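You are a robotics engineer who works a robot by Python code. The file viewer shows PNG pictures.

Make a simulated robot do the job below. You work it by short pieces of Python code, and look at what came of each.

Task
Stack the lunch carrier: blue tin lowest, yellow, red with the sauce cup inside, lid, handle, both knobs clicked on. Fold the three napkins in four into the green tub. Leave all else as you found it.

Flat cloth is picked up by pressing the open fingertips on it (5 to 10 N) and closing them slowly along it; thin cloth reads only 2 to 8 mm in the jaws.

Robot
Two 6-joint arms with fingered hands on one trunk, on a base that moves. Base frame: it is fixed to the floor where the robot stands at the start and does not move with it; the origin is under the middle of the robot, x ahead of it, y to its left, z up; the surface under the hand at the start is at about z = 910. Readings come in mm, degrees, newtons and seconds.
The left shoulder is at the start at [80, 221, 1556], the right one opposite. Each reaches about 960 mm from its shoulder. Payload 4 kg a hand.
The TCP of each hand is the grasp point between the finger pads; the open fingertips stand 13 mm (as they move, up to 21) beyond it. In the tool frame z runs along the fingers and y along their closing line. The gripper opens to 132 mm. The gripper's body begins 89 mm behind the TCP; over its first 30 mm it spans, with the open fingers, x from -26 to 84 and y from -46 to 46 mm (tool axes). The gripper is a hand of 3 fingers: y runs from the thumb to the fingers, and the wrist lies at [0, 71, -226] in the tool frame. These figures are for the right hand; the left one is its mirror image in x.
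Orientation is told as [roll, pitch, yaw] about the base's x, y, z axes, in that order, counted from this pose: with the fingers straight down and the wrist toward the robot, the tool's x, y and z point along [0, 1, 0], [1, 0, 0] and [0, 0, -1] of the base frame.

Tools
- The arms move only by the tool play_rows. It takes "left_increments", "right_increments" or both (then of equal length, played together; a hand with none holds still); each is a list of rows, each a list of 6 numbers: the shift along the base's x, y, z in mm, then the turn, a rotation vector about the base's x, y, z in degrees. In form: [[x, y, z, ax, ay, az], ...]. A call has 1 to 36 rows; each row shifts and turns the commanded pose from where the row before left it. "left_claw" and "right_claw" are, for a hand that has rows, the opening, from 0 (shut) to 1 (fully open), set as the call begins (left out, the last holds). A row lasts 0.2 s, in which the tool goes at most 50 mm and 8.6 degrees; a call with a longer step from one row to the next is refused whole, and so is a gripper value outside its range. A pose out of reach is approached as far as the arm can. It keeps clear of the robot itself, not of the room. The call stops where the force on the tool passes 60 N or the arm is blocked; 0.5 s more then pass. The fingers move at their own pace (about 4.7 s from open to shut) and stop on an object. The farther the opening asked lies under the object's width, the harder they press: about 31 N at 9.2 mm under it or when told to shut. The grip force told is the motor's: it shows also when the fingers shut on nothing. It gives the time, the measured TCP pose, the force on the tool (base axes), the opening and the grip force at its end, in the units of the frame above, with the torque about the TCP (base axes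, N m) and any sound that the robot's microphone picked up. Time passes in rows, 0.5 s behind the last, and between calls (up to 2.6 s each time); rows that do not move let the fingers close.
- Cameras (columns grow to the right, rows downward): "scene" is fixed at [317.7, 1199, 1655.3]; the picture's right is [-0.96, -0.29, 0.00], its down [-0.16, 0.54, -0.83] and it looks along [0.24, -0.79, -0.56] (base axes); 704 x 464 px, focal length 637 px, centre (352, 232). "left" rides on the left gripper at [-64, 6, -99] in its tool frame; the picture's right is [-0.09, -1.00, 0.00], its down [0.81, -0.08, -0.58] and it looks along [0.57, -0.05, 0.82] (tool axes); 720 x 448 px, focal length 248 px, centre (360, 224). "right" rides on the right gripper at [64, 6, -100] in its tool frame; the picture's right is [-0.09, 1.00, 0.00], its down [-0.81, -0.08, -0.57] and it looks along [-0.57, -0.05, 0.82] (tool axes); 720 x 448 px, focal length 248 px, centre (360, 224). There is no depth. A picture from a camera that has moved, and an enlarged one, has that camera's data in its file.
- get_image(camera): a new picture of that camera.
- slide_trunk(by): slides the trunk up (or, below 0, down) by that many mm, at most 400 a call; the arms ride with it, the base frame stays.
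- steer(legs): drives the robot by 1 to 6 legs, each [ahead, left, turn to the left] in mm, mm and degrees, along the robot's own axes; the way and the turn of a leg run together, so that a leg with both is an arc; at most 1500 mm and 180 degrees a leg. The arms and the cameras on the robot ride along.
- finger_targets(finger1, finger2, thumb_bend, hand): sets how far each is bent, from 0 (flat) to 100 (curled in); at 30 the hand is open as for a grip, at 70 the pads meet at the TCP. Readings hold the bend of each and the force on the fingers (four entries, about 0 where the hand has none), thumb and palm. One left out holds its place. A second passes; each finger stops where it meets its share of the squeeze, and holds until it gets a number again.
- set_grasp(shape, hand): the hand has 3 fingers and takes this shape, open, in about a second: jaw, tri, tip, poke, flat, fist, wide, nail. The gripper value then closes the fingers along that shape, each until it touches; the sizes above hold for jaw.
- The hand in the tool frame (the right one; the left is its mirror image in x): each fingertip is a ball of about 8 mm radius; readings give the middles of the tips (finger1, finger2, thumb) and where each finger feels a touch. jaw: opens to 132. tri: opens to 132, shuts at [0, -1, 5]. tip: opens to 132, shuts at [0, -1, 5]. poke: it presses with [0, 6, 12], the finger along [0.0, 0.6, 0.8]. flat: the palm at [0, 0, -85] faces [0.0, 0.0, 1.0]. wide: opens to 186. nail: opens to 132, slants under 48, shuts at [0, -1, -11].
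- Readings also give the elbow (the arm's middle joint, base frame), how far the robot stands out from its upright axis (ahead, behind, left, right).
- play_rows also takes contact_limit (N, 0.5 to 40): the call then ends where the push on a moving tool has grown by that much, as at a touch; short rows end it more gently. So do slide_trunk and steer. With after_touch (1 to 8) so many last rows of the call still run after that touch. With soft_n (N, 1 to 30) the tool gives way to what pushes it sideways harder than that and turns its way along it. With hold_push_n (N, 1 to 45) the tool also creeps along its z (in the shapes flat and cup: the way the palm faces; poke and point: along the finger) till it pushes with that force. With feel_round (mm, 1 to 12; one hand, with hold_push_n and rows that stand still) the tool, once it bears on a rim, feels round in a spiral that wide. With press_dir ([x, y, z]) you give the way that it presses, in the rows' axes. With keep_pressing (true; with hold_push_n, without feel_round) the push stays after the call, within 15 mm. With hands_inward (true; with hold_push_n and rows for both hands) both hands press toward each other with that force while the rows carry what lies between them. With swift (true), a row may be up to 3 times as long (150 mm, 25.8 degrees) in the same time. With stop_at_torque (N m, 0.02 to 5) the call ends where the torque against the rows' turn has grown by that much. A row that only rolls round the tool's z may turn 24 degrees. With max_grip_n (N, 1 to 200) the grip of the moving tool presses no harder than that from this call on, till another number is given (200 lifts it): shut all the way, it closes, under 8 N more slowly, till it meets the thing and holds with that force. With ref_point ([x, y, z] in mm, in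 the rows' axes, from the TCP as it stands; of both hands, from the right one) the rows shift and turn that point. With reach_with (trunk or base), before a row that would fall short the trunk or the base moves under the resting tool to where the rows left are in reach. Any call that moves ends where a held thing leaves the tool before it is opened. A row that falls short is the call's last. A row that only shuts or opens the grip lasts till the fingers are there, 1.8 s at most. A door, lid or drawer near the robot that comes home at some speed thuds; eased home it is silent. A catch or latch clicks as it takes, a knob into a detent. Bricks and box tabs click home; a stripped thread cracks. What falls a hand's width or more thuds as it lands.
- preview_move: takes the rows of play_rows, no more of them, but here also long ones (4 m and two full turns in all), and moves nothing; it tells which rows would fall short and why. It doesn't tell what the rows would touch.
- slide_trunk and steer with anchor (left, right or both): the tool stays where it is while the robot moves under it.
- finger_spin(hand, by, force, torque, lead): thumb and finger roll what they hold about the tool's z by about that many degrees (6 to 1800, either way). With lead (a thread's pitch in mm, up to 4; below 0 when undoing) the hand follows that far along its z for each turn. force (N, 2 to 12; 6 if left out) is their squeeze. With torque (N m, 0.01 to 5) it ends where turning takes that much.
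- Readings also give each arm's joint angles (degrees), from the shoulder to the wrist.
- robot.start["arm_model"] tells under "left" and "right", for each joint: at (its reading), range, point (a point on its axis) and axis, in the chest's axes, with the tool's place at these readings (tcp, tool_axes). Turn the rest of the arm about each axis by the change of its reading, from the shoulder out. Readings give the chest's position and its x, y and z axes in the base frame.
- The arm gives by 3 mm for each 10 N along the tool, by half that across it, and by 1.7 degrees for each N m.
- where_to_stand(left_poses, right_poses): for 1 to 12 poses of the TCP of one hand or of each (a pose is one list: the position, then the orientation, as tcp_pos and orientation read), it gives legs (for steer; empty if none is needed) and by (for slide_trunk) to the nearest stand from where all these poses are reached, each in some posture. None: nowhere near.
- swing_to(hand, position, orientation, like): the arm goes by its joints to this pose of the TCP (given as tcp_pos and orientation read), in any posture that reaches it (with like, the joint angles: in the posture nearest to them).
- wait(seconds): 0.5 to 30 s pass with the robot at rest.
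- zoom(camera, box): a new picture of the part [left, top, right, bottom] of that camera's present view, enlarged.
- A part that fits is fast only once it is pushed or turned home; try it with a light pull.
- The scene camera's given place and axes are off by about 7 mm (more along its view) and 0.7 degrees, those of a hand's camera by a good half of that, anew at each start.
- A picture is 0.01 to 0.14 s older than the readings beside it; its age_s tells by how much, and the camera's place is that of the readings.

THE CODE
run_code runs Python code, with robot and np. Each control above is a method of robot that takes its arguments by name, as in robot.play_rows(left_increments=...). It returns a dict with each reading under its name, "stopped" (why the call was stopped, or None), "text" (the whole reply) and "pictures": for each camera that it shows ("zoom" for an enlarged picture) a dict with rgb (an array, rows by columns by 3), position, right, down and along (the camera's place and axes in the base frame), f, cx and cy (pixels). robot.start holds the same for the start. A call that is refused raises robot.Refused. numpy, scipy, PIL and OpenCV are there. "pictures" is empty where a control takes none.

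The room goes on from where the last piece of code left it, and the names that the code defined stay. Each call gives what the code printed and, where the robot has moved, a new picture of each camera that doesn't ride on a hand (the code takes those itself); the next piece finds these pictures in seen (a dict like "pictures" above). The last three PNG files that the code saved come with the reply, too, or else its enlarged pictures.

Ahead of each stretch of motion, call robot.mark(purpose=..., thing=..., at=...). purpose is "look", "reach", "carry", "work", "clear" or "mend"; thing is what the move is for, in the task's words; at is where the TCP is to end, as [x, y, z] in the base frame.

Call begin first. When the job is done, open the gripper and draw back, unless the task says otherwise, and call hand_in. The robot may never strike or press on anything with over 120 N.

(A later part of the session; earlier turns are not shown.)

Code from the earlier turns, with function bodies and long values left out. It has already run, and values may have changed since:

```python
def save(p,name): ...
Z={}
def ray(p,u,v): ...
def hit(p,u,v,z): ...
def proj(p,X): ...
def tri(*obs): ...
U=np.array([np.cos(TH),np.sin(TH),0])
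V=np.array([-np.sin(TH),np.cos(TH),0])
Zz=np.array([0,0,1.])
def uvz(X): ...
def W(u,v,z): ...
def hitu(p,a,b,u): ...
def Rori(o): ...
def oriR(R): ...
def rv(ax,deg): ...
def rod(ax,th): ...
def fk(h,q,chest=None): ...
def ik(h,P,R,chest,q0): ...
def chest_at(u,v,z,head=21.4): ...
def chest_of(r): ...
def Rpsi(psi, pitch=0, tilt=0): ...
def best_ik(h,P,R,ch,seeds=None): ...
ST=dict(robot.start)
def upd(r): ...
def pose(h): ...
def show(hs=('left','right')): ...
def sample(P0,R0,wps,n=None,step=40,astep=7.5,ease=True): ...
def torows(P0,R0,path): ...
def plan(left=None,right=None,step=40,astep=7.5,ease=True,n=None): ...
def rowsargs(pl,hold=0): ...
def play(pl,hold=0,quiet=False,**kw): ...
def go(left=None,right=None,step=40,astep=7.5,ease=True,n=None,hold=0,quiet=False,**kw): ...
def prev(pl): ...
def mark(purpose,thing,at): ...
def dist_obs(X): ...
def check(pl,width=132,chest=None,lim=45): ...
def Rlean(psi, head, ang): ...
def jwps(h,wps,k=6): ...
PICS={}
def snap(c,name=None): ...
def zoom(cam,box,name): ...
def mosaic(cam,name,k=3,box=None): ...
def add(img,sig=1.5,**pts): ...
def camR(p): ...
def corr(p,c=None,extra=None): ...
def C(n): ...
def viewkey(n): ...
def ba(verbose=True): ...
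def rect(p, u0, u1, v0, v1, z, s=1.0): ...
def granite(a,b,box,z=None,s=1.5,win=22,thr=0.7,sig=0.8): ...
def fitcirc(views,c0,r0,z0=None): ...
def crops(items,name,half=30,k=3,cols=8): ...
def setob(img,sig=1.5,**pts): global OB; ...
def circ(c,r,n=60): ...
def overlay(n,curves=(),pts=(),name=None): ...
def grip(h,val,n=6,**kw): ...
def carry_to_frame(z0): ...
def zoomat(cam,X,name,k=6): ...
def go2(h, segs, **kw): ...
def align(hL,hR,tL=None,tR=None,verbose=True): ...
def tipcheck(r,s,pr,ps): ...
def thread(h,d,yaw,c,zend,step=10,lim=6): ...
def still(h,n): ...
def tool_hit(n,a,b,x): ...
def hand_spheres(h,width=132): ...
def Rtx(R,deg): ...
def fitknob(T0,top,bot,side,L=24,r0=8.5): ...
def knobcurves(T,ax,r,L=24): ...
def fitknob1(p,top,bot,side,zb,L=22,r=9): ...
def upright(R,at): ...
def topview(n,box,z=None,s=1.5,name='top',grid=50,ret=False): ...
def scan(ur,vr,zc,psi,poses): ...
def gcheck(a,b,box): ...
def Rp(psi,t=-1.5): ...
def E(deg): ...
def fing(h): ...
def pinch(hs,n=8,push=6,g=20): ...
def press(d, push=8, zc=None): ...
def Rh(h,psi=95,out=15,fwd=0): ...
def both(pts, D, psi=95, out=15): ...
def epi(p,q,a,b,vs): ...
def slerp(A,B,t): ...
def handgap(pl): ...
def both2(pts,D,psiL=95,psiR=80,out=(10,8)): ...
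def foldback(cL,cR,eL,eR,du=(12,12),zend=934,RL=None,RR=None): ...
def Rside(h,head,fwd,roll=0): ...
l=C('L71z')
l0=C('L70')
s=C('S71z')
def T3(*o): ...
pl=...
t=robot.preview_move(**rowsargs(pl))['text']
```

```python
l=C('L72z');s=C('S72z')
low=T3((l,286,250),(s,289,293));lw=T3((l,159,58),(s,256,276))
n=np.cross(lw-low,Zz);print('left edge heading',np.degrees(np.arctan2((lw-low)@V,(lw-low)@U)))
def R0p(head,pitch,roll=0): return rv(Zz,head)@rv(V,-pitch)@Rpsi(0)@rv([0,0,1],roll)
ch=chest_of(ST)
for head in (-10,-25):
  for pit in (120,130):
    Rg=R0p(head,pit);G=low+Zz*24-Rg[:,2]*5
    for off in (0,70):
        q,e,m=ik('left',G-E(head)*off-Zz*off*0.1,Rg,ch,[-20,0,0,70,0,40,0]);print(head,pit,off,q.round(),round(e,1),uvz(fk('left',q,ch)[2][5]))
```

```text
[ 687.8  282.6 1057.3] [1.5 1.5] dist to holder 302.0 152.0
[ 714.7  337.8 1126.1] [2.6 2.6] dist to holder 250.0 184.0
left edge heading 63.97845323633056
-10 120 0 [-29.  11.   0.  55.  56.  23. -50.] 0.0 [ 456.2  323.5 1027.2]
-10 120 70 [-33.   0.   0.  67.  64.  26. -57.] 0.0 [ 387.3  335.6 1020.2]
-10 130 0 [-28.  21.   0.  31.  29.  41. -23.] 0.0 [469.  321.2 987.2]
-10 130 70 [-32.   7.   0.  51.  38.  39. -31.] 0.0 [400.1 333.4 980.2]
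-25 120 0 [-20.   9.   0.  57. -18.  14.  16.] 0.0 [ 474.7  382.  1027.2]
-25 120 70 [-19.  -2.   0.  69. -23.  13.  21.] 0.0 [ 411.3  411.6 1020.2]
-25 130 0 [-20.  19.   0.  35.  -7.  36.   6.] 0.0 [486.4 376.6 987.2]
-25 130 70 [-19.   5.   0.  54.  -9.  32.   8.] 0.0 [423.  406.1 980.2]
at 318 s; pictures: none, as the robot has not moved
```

```python
Rg=R0p(-22,128);G=low+Zz*22-Rg[:,2]*5;Ppre=G-E(-22)*70-Zz*8
qpre,e,m=ik('left',Ppre,Rg,ch,[-20,4,0,56,-5,29,5]);print(qpre.round(),e)
q0=np.array(ST['left_joint angles'])
path=[fk('left',q0+(qpre-q0)*t,ch)[:2] for t in np.linspace(0,1,15)[1:]]
print(uvz(np.array([p for p,_ in path]))[::2])
pl=plan(left=path[:-1]+[(Ppre,Rg)],step=30,astep=7);check(pl,70)
t=robot.preview_move(**rowsargs(pl))['text'];print(t.split('\n')[0])
```

```text
[-22.   3.   0.  56.   1.  28.  -1.] 0.03113775482098776
[[ 550.8  328.5 1019.5]
 [ 568.1  337.   960. ]
 [ 587.5  359.6  927.8]
 [ 609.2  381.5  926.6]
 [ 628.5  388.9  952.7]
 [ 638.3  373.8  996.5]
 [ 631.   335.9 1045.5]]
left 18 rows; joint margin 53 err 0.1 q [-22, 3, 0, 56, 1, 28, -1] {'counter': (-38, 8, 12)}
every row is in reach
at 320 s; pictures: scene
```

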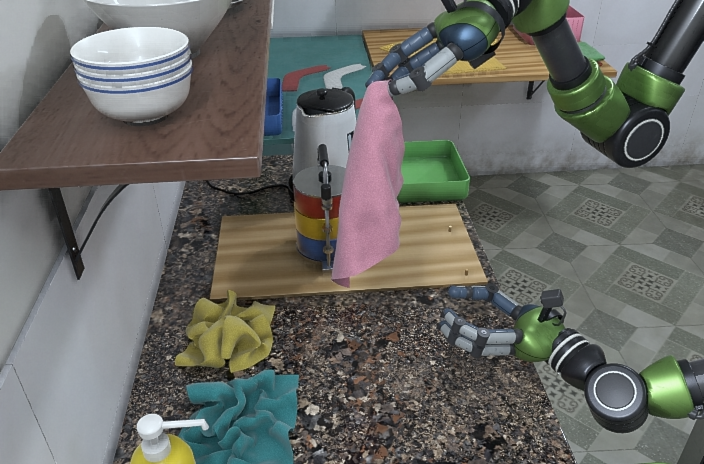

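```python
def wristpath(h,P1,R1,q1,n=14,lift=0):
    ch=chest_of(ST);P0,R0_=pose(h);q0=ik(h,P0,R0_,ch,ST[h+'_joint angles'])[0];out=[];Q=[]
    for t in np.linspace(0,1,n+1)[1:]:
        q=q0+(np.array(q1)-q0)*t;Pt=P0+(P1-P0)*t+Zz*lift*np.sin(np.pi*t)
        for it in range(25):
            p,T,pts,axs=fk(h,q,ch);J=np.array([np.cross(axs[i],p-pts[i]) for i in(0,1,3)]).T
            q[[0,1,3]]+=np.degrees(np.linalg.solve(J,Pt-p))*0.7
        out.append(fk(h,q,ch)[:2]);Q.append(q.round())
    out[-1]=(P1,R1);return out,np.array(Q)
path,Q=wristpath('left',Ppre,Rg,qpre);print(Q[::2])
pl=plan(left=path,step=30,astep=7);check(pl,70)
t=robot.preview_move(**rowsargs(pl))['text'];print(t.split('\n')[0])
```

```text
[[ -9. -12.   0.  83. 106. -54. -36.]
 [-12. -14.   0.  89.  90. -42. -30.]
 [-17. -14.   0.  92.  74. -29. -25.]
 [-22. -12.   0.  90.  58. -16. -20.]
 [-25.  -9.   0.  83.  41.  -3. -14.]
 [-26.  -5.   0.  74.  25.   9.  -9.]
 [-24.   0.   0.  63.   9.  22.  -4.]]
left 16 rows; joint margin 52 err 0.0 q [-22, 3, 0, 56, 1, 28, -1] {'counter': (29, 15, 19)}
every row is in reach
at 323 s; pictures: scene
```

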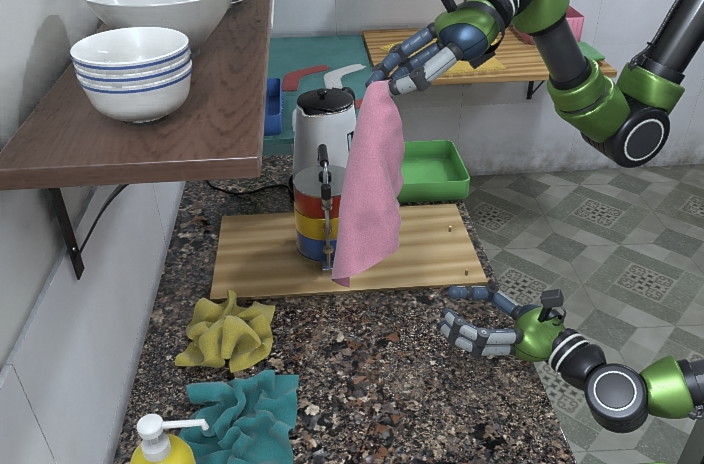

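```python
mark('reach','pink napkin',G)
play(pl,left_claw=0.48,hold=1)
snap('left','L73');zoomat('scene',W(660,290,1080),'S73z',4)
print(proj(C('L73'),low),proj(C('S73z'),low))
```

```text
left uvz [ 619.2  309.8 1068.4] tilt,pitch,psi [-180.   -52.2  157.6] F [-7.7  1.5  2.7] T [ 22. 106.   9.] w 63.2 gf 0.1 q [-22, 3, 0, 58, 1, 27, -1]
[444.3 175.2] [273.7 271.9]
at 327 s; pictures: scene, L73.png, S73z.png
```

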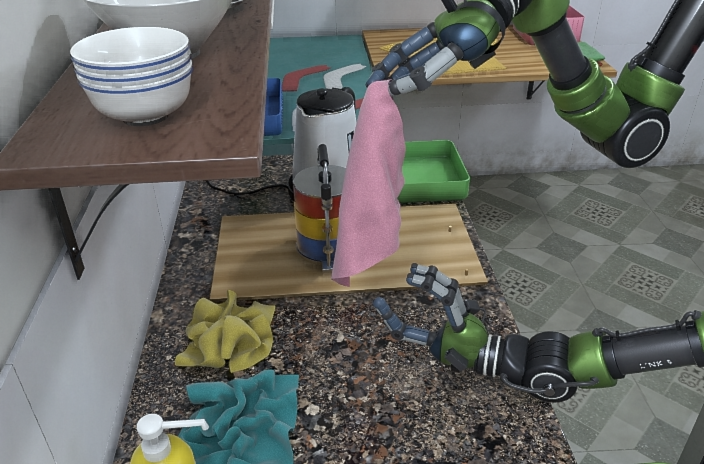

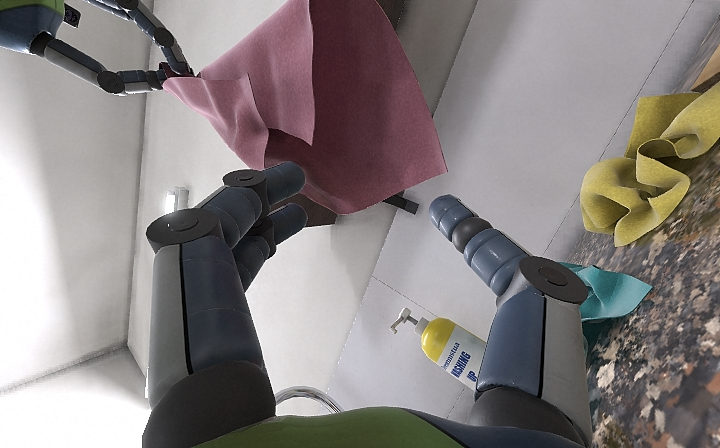

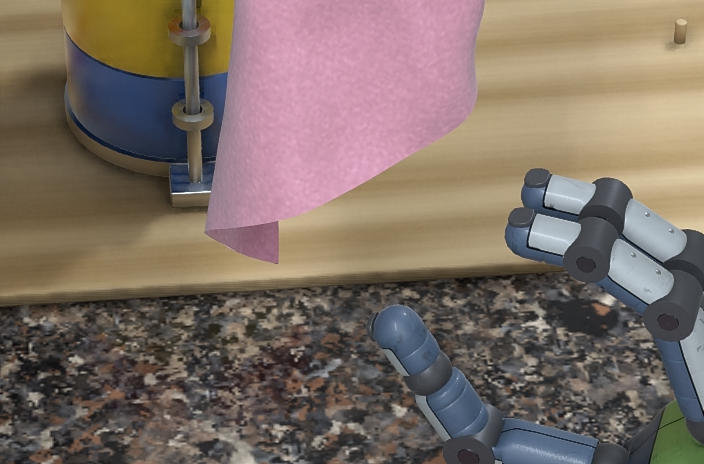

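```python
low=T3((C('L73'),447,172),(C('S73z'),277,264))
G=low+Zz*21+E(-22)*2-Rg[:,2]*5
mark('reach','pink napkin',G)
go(left=[(G-E(-22)*40-Zz*10,Rg),(G-E(-22)*10-Zz*9,Rg),(G,Rg)],step=12)
zoomat('left',G,'L74z',2)
grip('left',0,6,max_grip_n=10);fing('left')
zoomat('left',G,'L75z',2);zoomat('scene',G,'S75z',4)
```

```text
[ 686.5  279.4 1057. ] [1. 1.] dist to holder 301.0 75.0
left uvz [ 685.   280.2 1074.8] tilt,pitch,psi [179.9 -51.8 158.3] F [-7.8  1.5  2.2] T [ 20. 101.   6.] w 63.2 gf 0.0 q [-23, 16, 0, 40, 3, 32, -2]
left uvz [ 684.9  280.2 1074.7] tilt,pitch,psi [179.9 -51.8 158.2] F [-8.1  1.7  2.7] T [ 24. 111.   7.] w 0.0 gf 9.4 q [-23, 16, 0, 40, 3, 32, -2]
left ff [0.0, 0.1, 0.1, 0.0, 0.1, 0.0] tips [[-12.9, 5.1, 5.5], [11.9, 5.6, 6.3], [0.4, -5.1, 4.9]] touch [[-8.2, 10.4, 3.9], [7.4, 9.1, 3.9], [-0.4, -3.9, 4.2]]
at 334 s; pictures: scene, L74z.png, L75z.png, S75z.png
```

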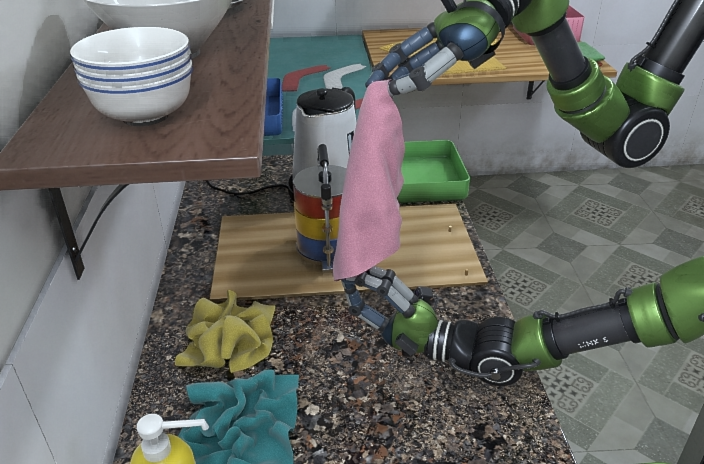

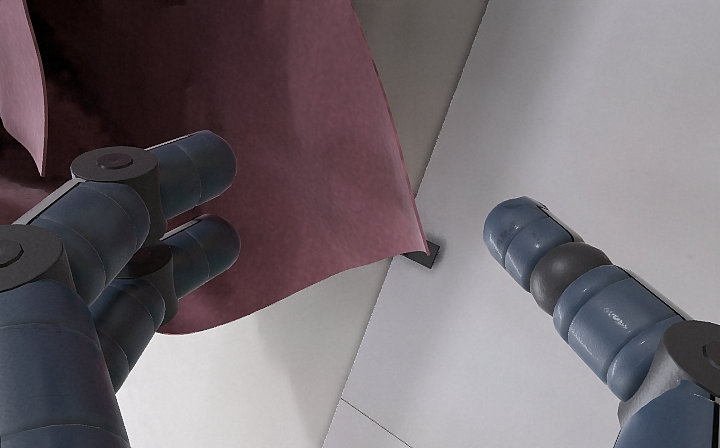

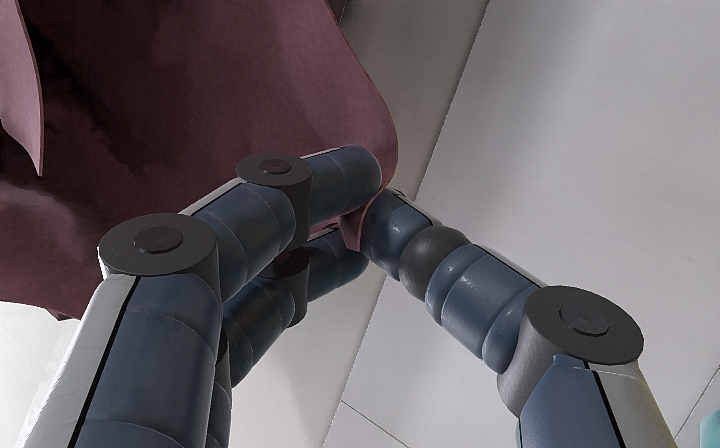

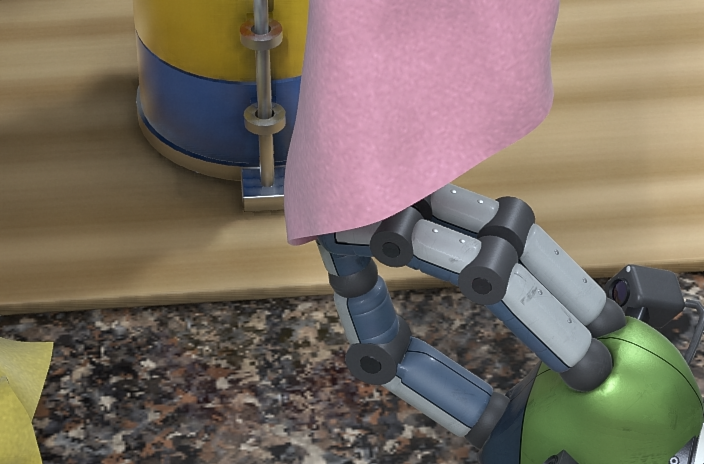

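```python
Pl=W(600,385,1255);Rl=R0p(-15,62);ql,e,m=ik('left',Pl,Rl,ch,[-15,10,0,120,0,-100,0]);print(ql.round(),e)
path,Q=wristpath('left',Pl,Rl,ql)
path=[(p+W(-15,45,-25)*np.sin(np.pi*(i+1)/len(path)),R) for i,(p,R) in enumerate(path)]
pl=plan(left=path,right=[(W(650,195,1290),Rh('right',88,10,52)),(W(640,170,1180),Rh('right',88,10,45)),(W(600,190,1075),Rh('right',88,10,45))],step=20,astep=5)
check(pl,2);print('dist',[round(np.linalg.norm(a[0]-b[0])) for a,b in zip(pl['left'],pl['right'])],handgap(pl))
t=robot.preview_move(**rowsargs(pl))['text'];print(t.split('\n')[0])
```

```text
[ -15.    8.    0.  129.   -0. -115.    1.] 3.421067831748963
left 18 rows; joint margin 0 err 107.8 q [-15, 7, 0, 132, -164, 115, 172] {'counter': (42, 0, 19)}
right 18 rows; joint margin 19 err 0.0 q [-1, -4, 0, 107, 54, -71, 63] {}
dist [276, 264, 255, 248, 242, 235, 229, 224, 221, 220, 220, 221, 224, 229, 236, 246, 258, 265] 144
left hand would fall short: row 5, 6, 7, 8, 9, 10, 11, 13, 14, 15, 16, 17 (row 5: the arm can't take that pose from this posture; short by 14.0 mm and 3.0 degrees; no clear posture reaches the last pose from here; it does with the base 0.0 mm ahead and 100.0 to the left; it does with the tool turned by [6.0, -10.0, 9.0] degrees about the base axes; with reach_with the robot looks for a place from which the rows are in reach)
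at 337 s; pictures: scene
```

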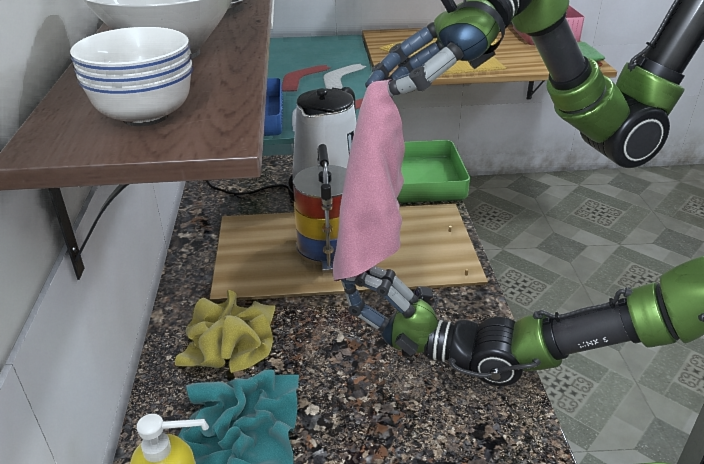

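```python
def wristpath(h,P1,R1,q1,n=14,bow=np.zeros(3)):
    ch=chest_of(ST);P0,R0_=pose(h);q0=ik(h,P0,R0_,ch,ST[h+'_joint angles'])[0];out=[];Q=[]
    for t in np.linspace(0,1,n+1)[1:]:
        q=q0+(np.array(q1)-q0)*t;Pt=P0+(P1-P0)*t+bow*np.sin(np.pi*t)
        for it in range(25):
            p,T,pts,axs=fk(h,q,ch);J=np.array([np.cross(axs[i],p-pts[i]) for i in(0,1,3)]).T
            q[[0,1,3]]+=np.degrees(np.linalg.solve(J,Pt-p))*0.7
        out.append(fk(h,q,ch)[:2]);Q.append(q.round())
    out[-1]=(P1,R1);return out,np.array(Q)
Pl=W(620,385,1250);Rl=R0p(-14.5,67);ql,e,m=ik('left',Pl,Rl,ch,[-15,10,0,120,0,-100,0]);print(ql.round(),e)
path,Q=wristpath('left',Pl,Rl,ql,bow=W(-15,40,-25))
pl=plan(left=path,right=[(W(650,195,1290),Rh('right',88,10,52)),(W(640,170,1180),Rh('right',88,10,45)),(W(610,190,1075),Rh('right',88,10,45))],step=20,astep=5)
check(pl,2);print('dist',[round(np.linalg.norm(a[0]-b[0])) for a,b in zip(pl['left'],pl['right'])],handgap(pl))
t=robot.preview_move(**rowsargs(pl))['text'];print(t.split('\n')[0])
if 'every row' in t:
    mark('work','pink napkin',Pl)
    play(pl);fing('left')
    snap('left','L76');snap('right','R76');zoomat('scene',W(640,300,1130),'S76z',1.8)
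```

```text
[ -14.    7.    0.  127.   -0. -107.    0.] 0.0029343383138595524
left 18 rows; joint margin 8 err 0.0 q [-14, 7, 0, 127, 0, -107, 0] {'counter': (42, 0, 19)}
right 18 rows; joint margin 19 err 0.0 q [-1, -2, 0, 105, 54, -71, 63] {}
dist [276, 265, 256, 248, 242, 234, 227, 221, 217, 215, 214, 215, 217, 222, 230, 241, 254, 262] 132
every row is in reach
left uvz [ 619.7  384.9 1250. ] tilt,pitch,psi [  0.3 -66.7 -15. ] F [-5.9  1.4  3.4] T [ -3.   3. -11.] w 0.0 gf 10.3 q [-15, 6, 0, 128, 0, -107, 0]
right uvz [ 609.9  189.7 1074.8] tilt,pitch,psi [ 45.5   5.5 -81.3] F [-3.3  1.5 -0.8] T [-11. -38. -32.] w 0.0 gf 10.2 q [0, -3, 0, 106, 54, -72, 63]
left ff [0.0, 0.0, 0.0, 0.0, 0.0, 0.1] tips [[-12.9, 5.1, 5.5], [12.4, 4.2, 6.4], [-0.6, -3.8, 5.4]] touch [[-8.2, 10.4, 3.9], [7.4, 9.1, 3.9], [-0.4, -3.9, 4.2]]
at 344 s; pictures: scene, L76.png, R76.png, S76z.png
```

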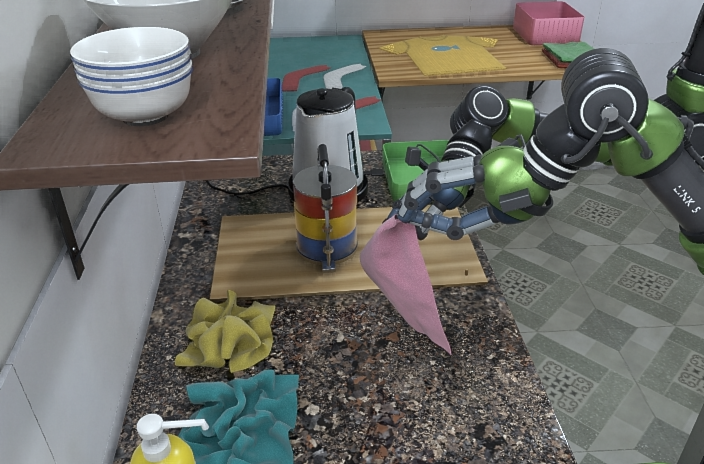

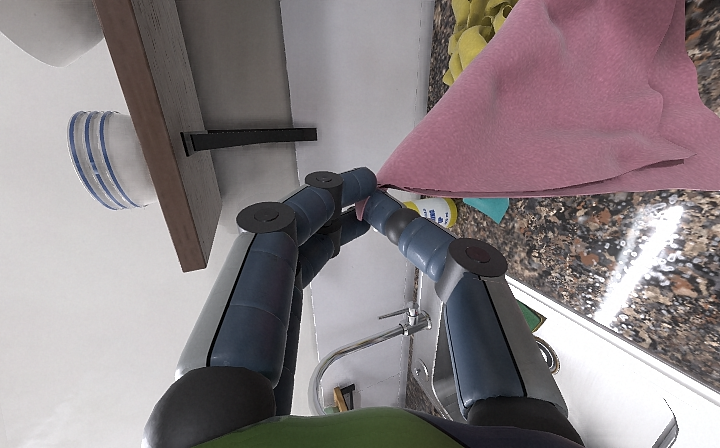

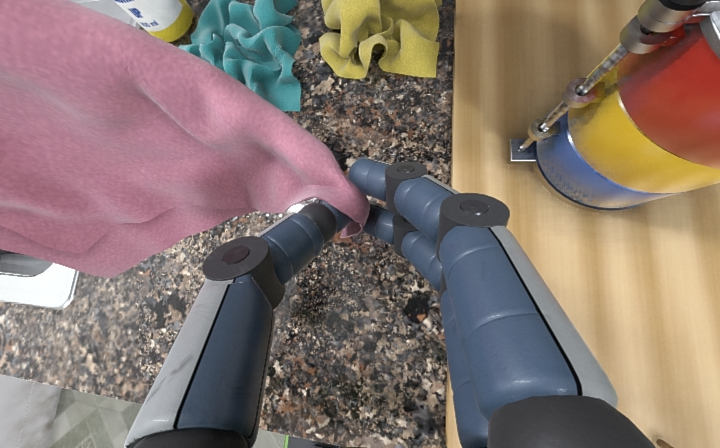

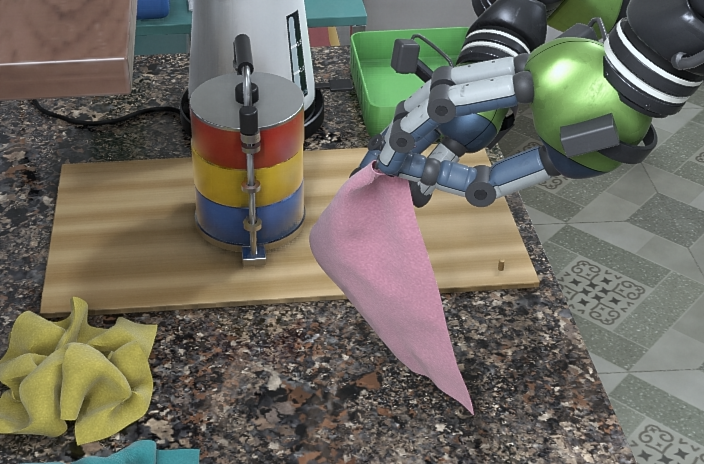

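```python
P,R=pose('right')
mark('clear','pink napkin',W(510,215,1040))
path=still('right',2)+sample(P,R,[(P+W(-25,-12,-12),R),(W(520,190,1045),Rside('right',25,58)),(W(500,230,1040),Rside('right',28,68))],None,16,5)
pl={'right':path+[path[-1]]*5};check(pl,46)
play(pl,right_claw=0.35)
snap('left','L77');snap('right','R77');zoomat('scene',W(620,370,1090),'S77z',1.8)
```

```text
right 18 rows; joint margin 36 err 0.0 q [2, -19, 0, 103, 74, -72, 14] {}
right uvz [ 499.8  229.  1040.2] tilt,pitch,psi [ 67.8   0.2 -62.1] F [-5.   3.5 -0.9] T [-12. -32. -85.] w 45.5 gf 0.1 q [2, -20, 0, 104, 74, -72, 14]
at 349 s; pictures: scene, L77.png, R77.png, S77z.png
```

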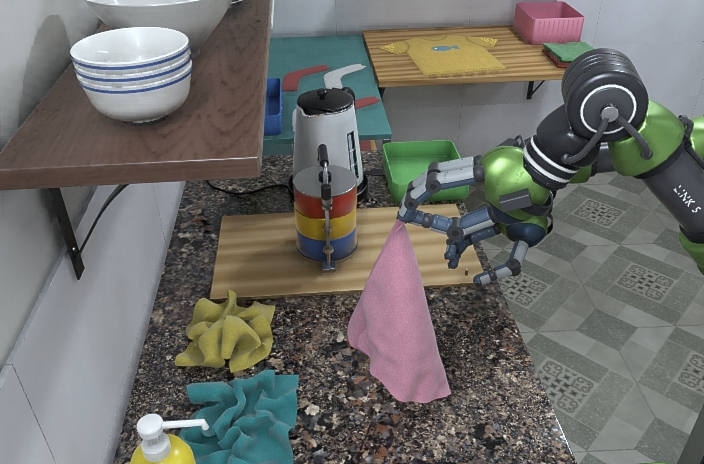

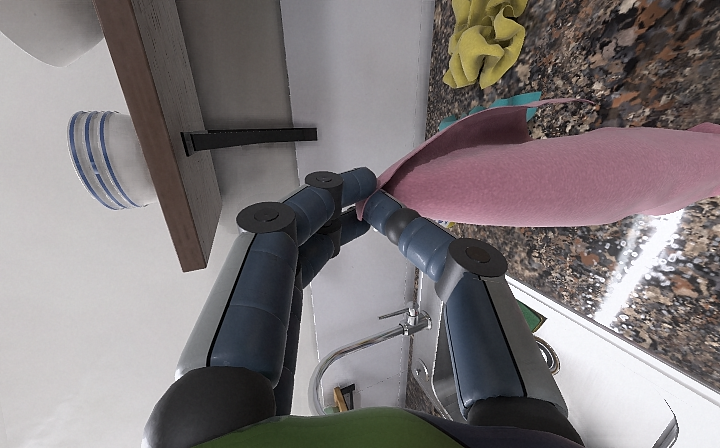

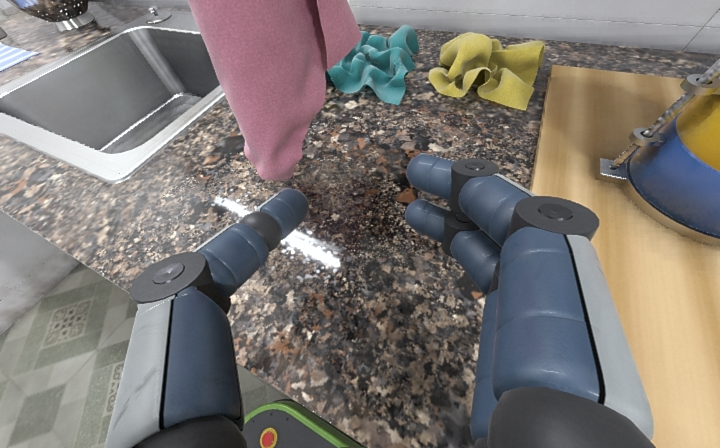

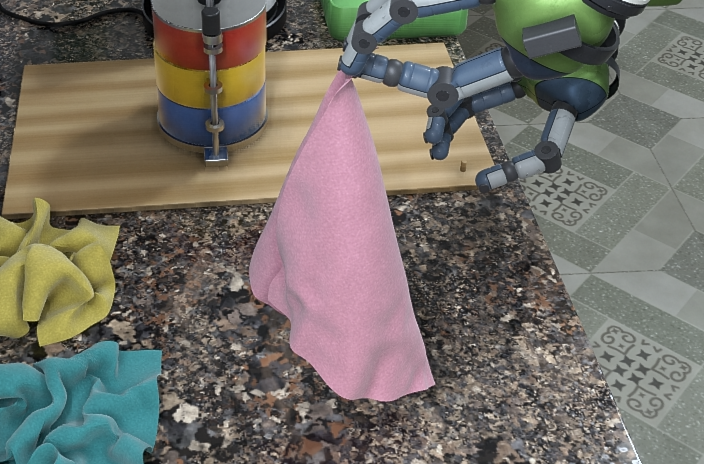

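```python
zoom('left',[420,60,720,250],'L78z');zoom('right',[170,0,450,190],'R78z');zoomat('scene',W(630,380,1010),'S78z',3)
for n in('L78z','R78z'):PICS[n]=Z[n]
```

```text
at 352 s; pictures: L78z.png, R78z.png, S78z.png
```

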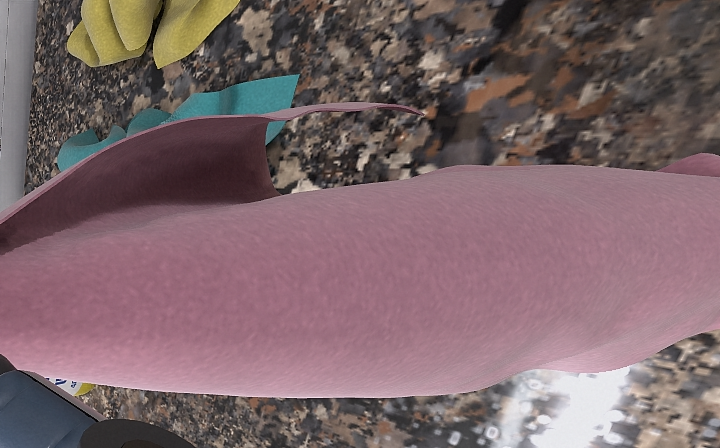

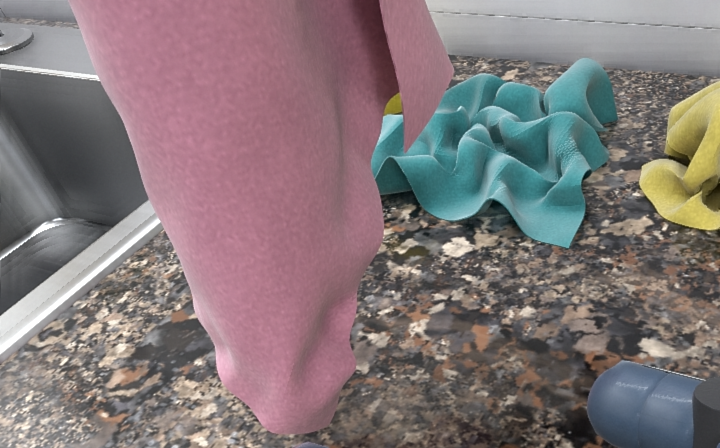

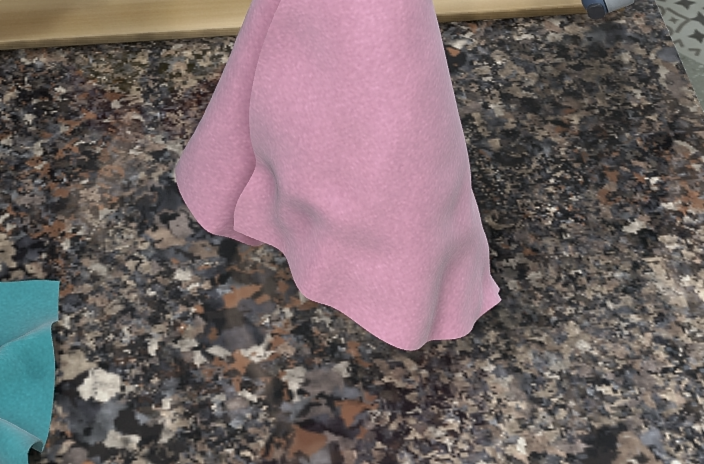

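```python
l=C('L78z');r_=C('R78z')
c=T3((l,424,114),(r_,404,152))
b=T3((l,268,122),(r_,453,72))
for k in (-1,): 
    o,d=ray(r_,380,0)
    for z in (1050,1070,1090): X=o+d*0;
    print([ (uvz(o+d*t).round(),proj(l,o+d*t).round()) for t in (230,250,270,290)])
```

```text
[ 649.1  335.6 1018.9] [1.1 1.1] dist to holder 185.0 238.0
[ 700.2  337.  1027.4] [0.6 0.6] dist to holder 228.0 241.0
[(array([ 627.,  318., 1073.]), array([428.,  37.])), (array([ 643.,  329., 1068.]), array([366.,  85.])), (array([ 659.,  339., 1063.]), array([315., 125.])), (array([ 675.,  350., 1058.]), array([273., 157.]))]
at 352 s; pictures: none, as the robot has not moved
```

```python
Rg=Rside('right',22,84);G=c+W(17,0,18)-Rg[:,2]*5
mark('reach','pink napkin',G)
pl=plan(right=[(G+W(-95,-45,0),Rg),(G+W(-45,-8,0),Rg)],step=18,astep=5);check(pl,34)
play(pl,right_claw=0.25,hold=1)
zoomat('right',c,'R79z',2.2);zoomat('left',c,'L79z',3)
print(proj(C('R79z'),c),proj(C('L79z'),c))
```

```text
right 10 rows; joint margin 45 err 0.0 q [-16, -1, 0, 76, 98, -47, -12] {}
right uvz [ 617.1  326.8 1037.6] tilt,pitch,psi [ 84.3   0.1 -67.9] F [-6.2  4.5 -1.2] T [   4.  -18. -109.] w 32.8 gf 0.1 q [-16, -2, 0, 77, 98, -47, -13]
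[360.6 224.6] [361.2 223.2]
at 355 s; pictures: scene, R79z.png, L79z.png
```

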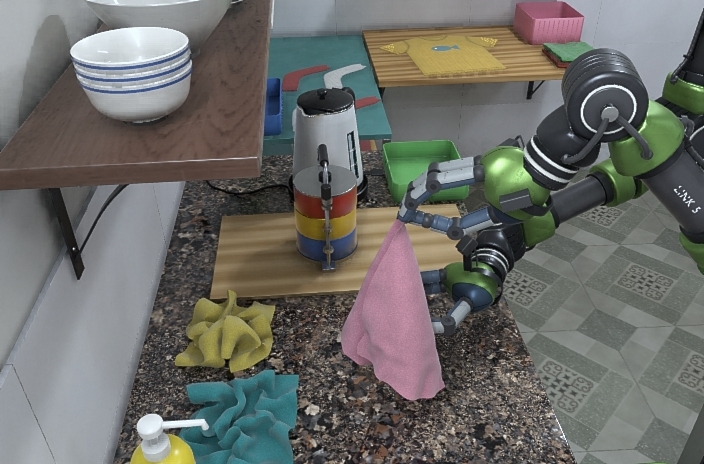

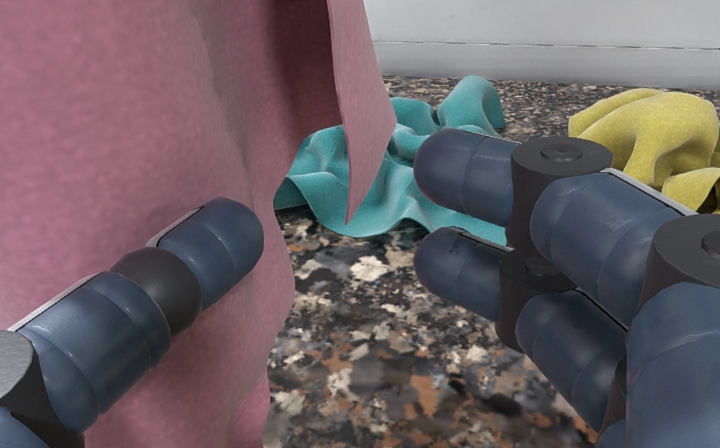

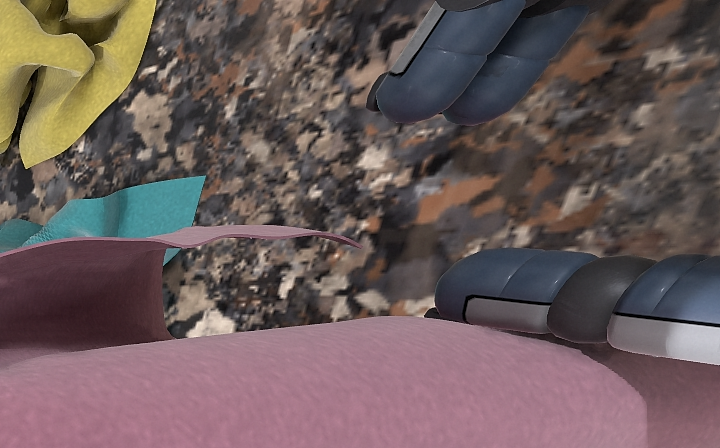

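```python
c=T3((C('L79z'),359,247),(C('R79z'),347,224))
G=c+W(18,-1,18)-Rg[:,2]*5
go(right=[(G+W(-22,0,0),Rg),(G,Rg)],step=12)
zoomat('left',G,'L80z',3)
grip('right',0,4,max_grip_n=10);fing('right')
zoomat('right',G,'R81z',2.2);zoomat('left',G,'L81z',3)
```

```text
[ 649.4  341.1 1017.3] [1.1 1.1] dist to holder 41.0 239.0
right uvz [ 662.5  338.4 1035.9] tilt,pitch,psi [ 84.   -0.3 -67.9] F [-6.1  4.9 -0.5] T [  -4.  -10. -116.] w 32.8 gf 0.2 q [-16, 6, 0, 68, 99, -47, -14]
right uvz [ 662.2  338.4 1036. ] tilt,pitch,psi [ 84.   -0.3 -67.9] F [-5.5  4.2 -0.5] T [ -3.  -8. -98.] w 0.0 gf 9.9 q [-16, 6, 0, 68, 99, -47, -14]
right ff [0.0, 0.0, 0.0, 0.1, 0.0, 0.0] tips [[11.4, 6.3, 5.7], [-12.7, 3.7, 5.6], [-0.8, -4.8, 5.8]] touch [[15.7, 31.3, 14.5], None, None]
at 360 s; pictures: scene, L80z.png, R81z.png, L81z.png
```

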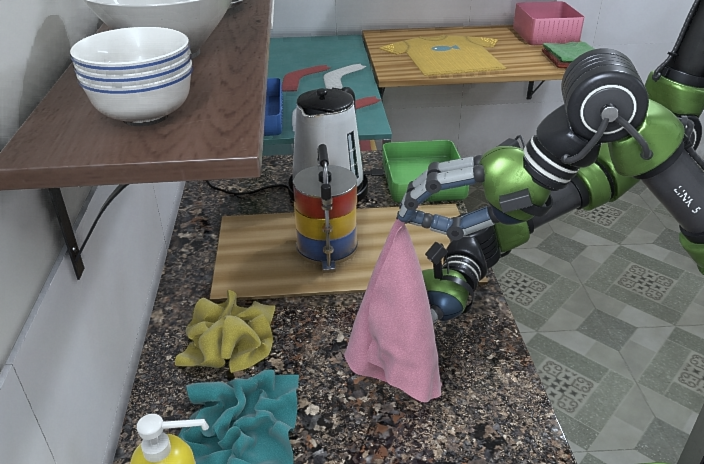

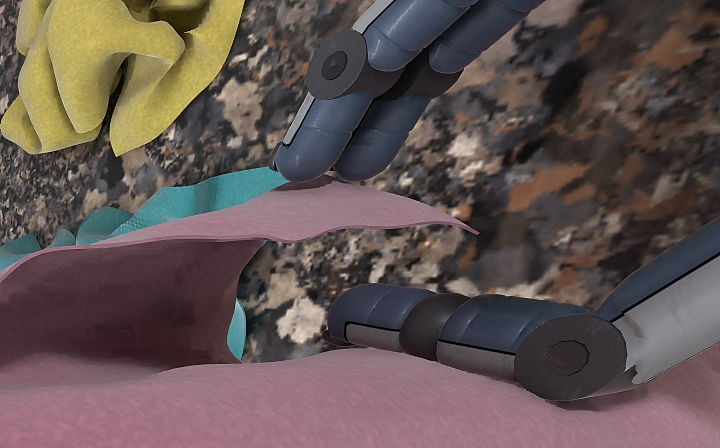

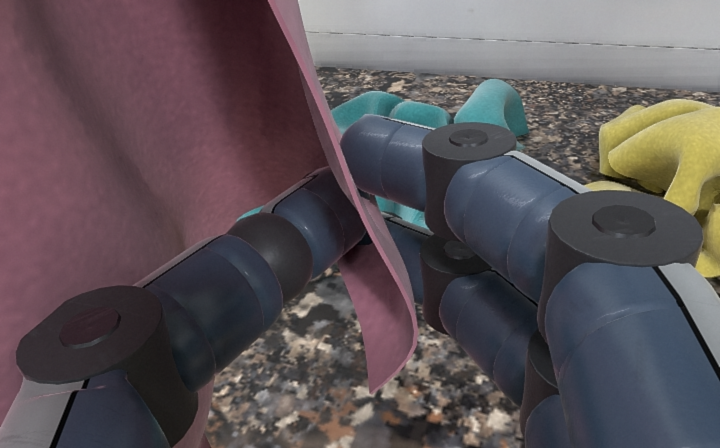

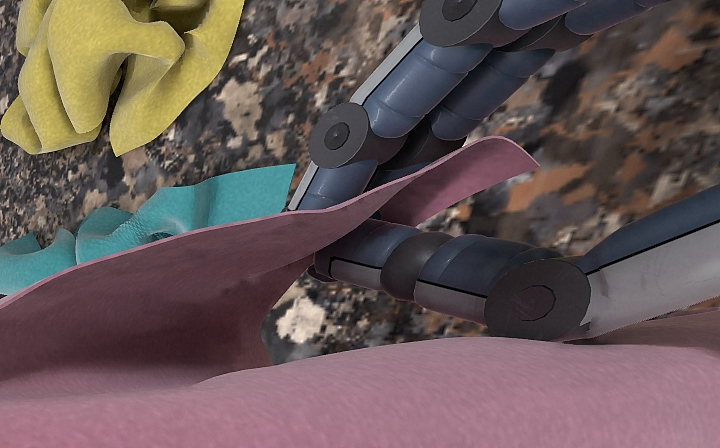

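```python
c2=T3((C('L81z'),539,167),(C('R81z'),370,394));P,R=pose('right');print('corner in tool',R.T@(c2-P))
```

```text
[ 631.8  325.9 1022.2] [0.7 0.7] dist to holder 36.0 236.0
corner in tool [-17.2   0.  -31.2]
at 360 s; pictures: none, as the robot has not moved
```

```python
def minpitch(h,P,head,marg=7):
    ch=chest_of(ST)
    for pit in range(30,95,2):
        q,e,m=ik(h,P,R0p(head,pit),ch,[-12,10,0,100,0,-90,0])
        if e<0.5 and m.min()>=marg: return pit
for u,z in[(560,1178),(480,1160),(500,1135),(580,1075),(660,1025),(700,1005),(545,932)]:
    print(u,z,minpitch('left',W(u,425,z),-22),minpitch('right',W(u,210,z-20),10))
PL_,RL_=pose('left');PR,RR_=pose('right')
PLe,PRe=W(560,425,1185),W(560,212,1163);RLe,RRe=R0p(-22,66),R0p(10,64)
def swingpair(PLe,RLe,PRe,RRe,Dmid=None):
    PL_,RL_=pose('left');PR,RR_=pose('right');m0=(PL_+PR)/2;m1=(PLe+PRe)/2;d0=PL_-PR;d1=PLe-PRe;n0,n1=np.linalg.norm(d0),np.linalg.norm(d1)
    a=np.arccos(d0@d1/n0/n1);L_=[];R_=[]
    for t in (0.2,0.4,0.6,0.8,1):
        d=(np.sin((1-t)*a)*d0/n0+np.sin(t*a)*d1/n1)/np.sin(a)*(n0+(n1-n0)*t-8*np.sin(np.pi*t));m=m0+(m1-m0)*t
        L_.append((m+d/2,slerp(RL_,RLe,t)));R_.append((m-d/2,slerp(RR_,RRe,t)))
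    return dict(left=L_,right=R_)
pl=plan(**swingpair(PLe,RLe,PRe,RRe),step=16,astep=5);check(pl,2)
t=robot.preview_move(**rowsargs(pl))['text'];print(t.split('\n')[0],handgap(pl),np.linalg.norm(PL_-PR))
```

```text
560 1178 60 56
480 1160 56 54
500 1135 54 52
580 1075 46 42
660 1025 34 30
700 1005 30 30
545 932 30 30
left 19 rows; joint margin 8 err 0.0 q [-5, -8, 0, 131, 7, -98, -13] {}
right 19 rows; joint margin 18 err 0.0 q [-20, -6, 0, 127, -4, -97, 8] {}
every row is in reach 96 223.05158596163363
at 360 s; pictures: scene
```

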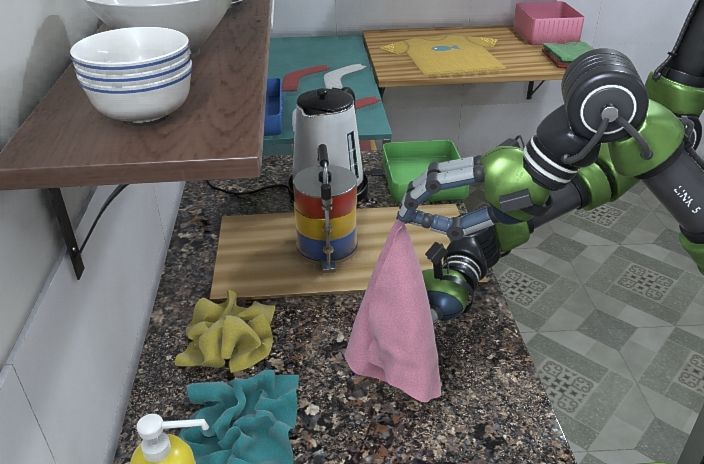

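```python
mark('work','pink napkin',PRe)
play(pl,hold=2);fing('left');fing('right')
snap('left','L82');snap('right','R82');zoomat('scene',W(580,330,1060),'S82z',1.8)
```

```text
left uvz [ 560.1  424.7 1185.4] tilt,pitch,psi [ -0.6 -66.2 -21.2] F [-5.9  1.4  4.1] T [ 6. 10.  0.] w 0.0 gf 9.7 q [-6, -8, 0, 132, 7, -98, -13]
right uvz [ 559.9  211.6 1162.9] tilt,pitch,psi [  0.3 -63.9   9.8] F [-1.6  4.4  2.1] T [-32.  25. -42.] w 0.0 gf 9.9 q [-20, -7, 0, 128, -4, -97, 8]
left ff [0.0, 0.0, 0.0, 0.1, 0.0, 0.1] tips [[-12.9, 5.1, 5.5], [12.4, 4.2, 6.4], [-0.6, -3.8, 5.4]] touch [[-8.2, 10.4, 3.9], [7.4, 9.1, 3.9], [-0.4, -3.9, 4.2]]
right ff [0.0, 0.0, 0.1, 0.0, 0.1, 0.1] tips [[11.8, 5.2, 6.0], [-12.7, 3.7, 5.6], [0.5, -4.4, 5.4]] touch [[15.7, 31.3, 14.5], None, None]
at 365 s; pictures: scene, L82.png, R82.png, S82z.png
```

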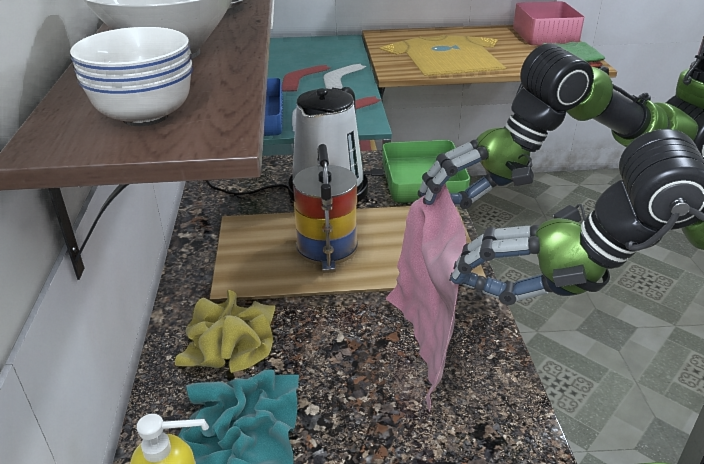

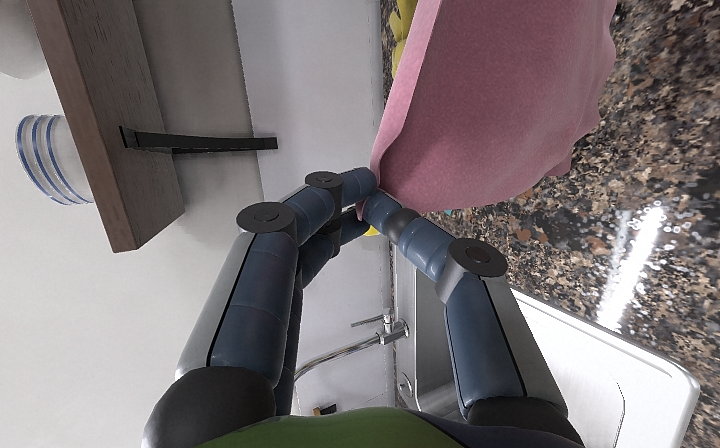

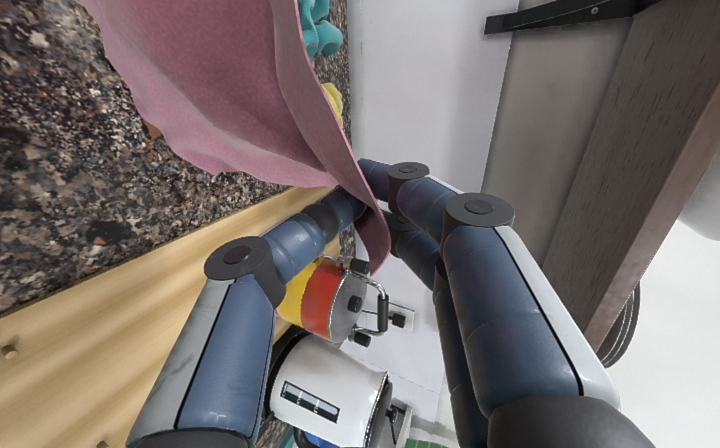

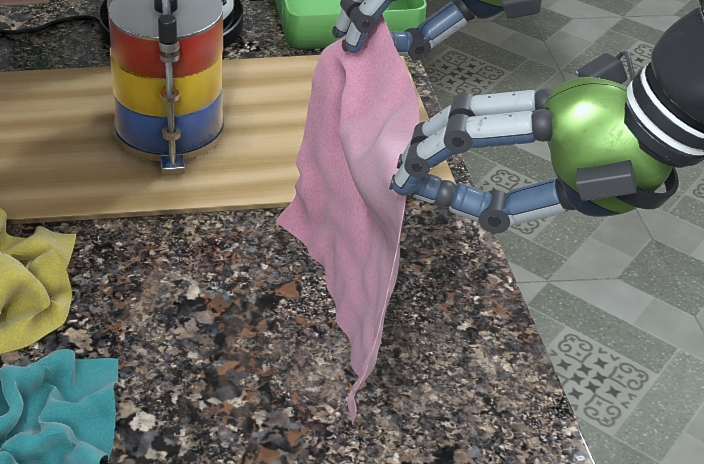

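```python
def pair(pts,vL,vR,dzR=0,duR=0,hL=-22,hR=10):
    return dict(left=[(W(u,vL,z),R0p(hL,p)) for u,z,p in pts],right=[(W(u+duR,vR,z+dzR),R0p(hR,p)) for u,z,p in pts])
mark('work','pink napkin',W(705,422,1010))
pl=plan(**pair([(490,1182,64),(465,1170,62),(510,1148,60),(595,1095,55),(670,1040,48),(705,1012,45)],422,208,dzR=-20),step=17,astep=4)
check(pl,2);t=robot.preview_move(**rowsargs(pl))['text'];print(t.split('\n')[0],handgap(pl))
if 'every row' in t:
    play(pl,hold=1)
    snap('left','L83');snap('right','R83');zoomat('scene',W(620,335,930),'S83z',2.5)
```

```text
left 24 rows; joint margin 5 err 0.0 q [-6, 19, 0, 77, 1, -92, -15] {}
right 24 rows; joint margin 10 err 0.0 q [-13, 21, 0, 72, 0, -87, 2] {}
every row is in reach 84
left uvz [ 703.9  422.1 1012.1] tilt,pitch,psi [  0.1 -45.  -22.2] F [-5.1  1.2  3.8] T [ -6. -26.  -5.] w 0.0 gf 10.0 q [-6, 18, 0, 79, 1, -92, -15]
right uvz [704.3 208.3 992.2] tilt,pitch,psi [ -0.2 -45.4  10.2] F [-1.   4.3  2.6] T [-48.  20. -21.] w 0.0 gf 10.3 q [-13, 20, 0, 74, 0, -88, 2]
at 371 s; pictures: scene, L83.png, R83.png, S83z.png
```

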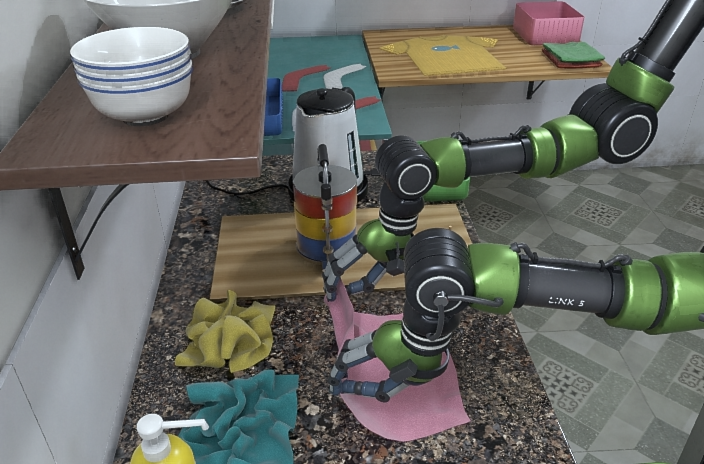

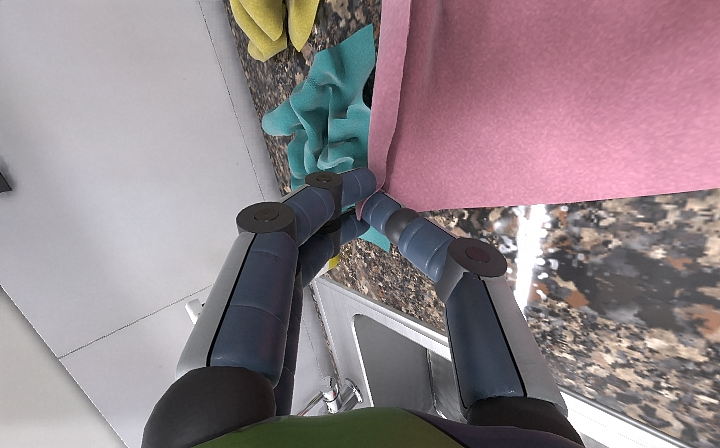

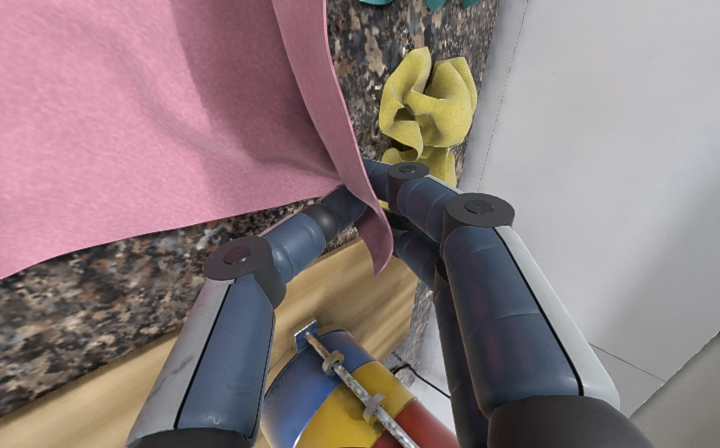

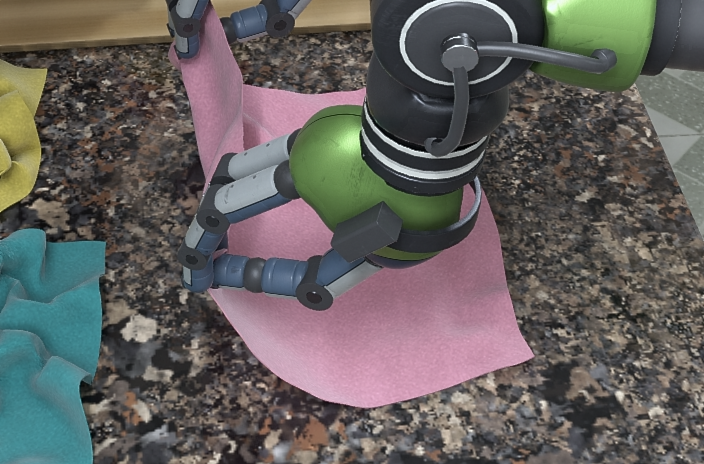

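```python
s=C('S83z');print([uvz(hit(s,a,b,912.5)) for a,b in[(534,355),(440,392),(365,407),(483,195),(330,94)]])
mark('work','pink napkin',W(545,422,932))
pl=plan(**pair([(675,1028,45),(630,1018,44),(590,985,42)],422,208,dzR=-12,duR=10),step=13,astep=4)
check(pl,2);play(pl,hold=1)
snap('left','L84');snap('right','R84');zoomat('scene',W(600,335,930),'S84z',2.5)
```

```text
[array([526.1, 414.9, 912.5]), array([584. , 435.2, 912.5]), array([627. , 441.4, 912.5]), array([529. , 288.8, 912.5]), array([613.4, 185.6, 912.5])]
left 12 rows; joint margin 17 err 0.0 q [-8, 3, 0, 95, 0, -96, -13] {}
right 12 rows; joint margin 20 err 0.0 q [-16, 6, 0, 90, 0, -94, 5] {'counter': (43, 11, 10)}
left uvz [590.7 422.7 984.8] tilt,pitch,psi [  0.3 -41.9 -22.2] F [-4.9  0.6  5. ] T [  5. -18.  -1.] w 0.0 gf 10.0 q [-9, 2, 0, 96, 0, -96, -13]
right uvz [601.  208.6 972.3] tilt,pitch,psi [  0.3 -41.8   9.8] F [-0.4  4.5  2.2] T [-53.  23. -20.] w 0.0 gf 9.6 q [-16, 6, 0, 90, 0, -94, 5]
at 374 s; pictures: scene, L84.png, R84.png, S84z.png
```

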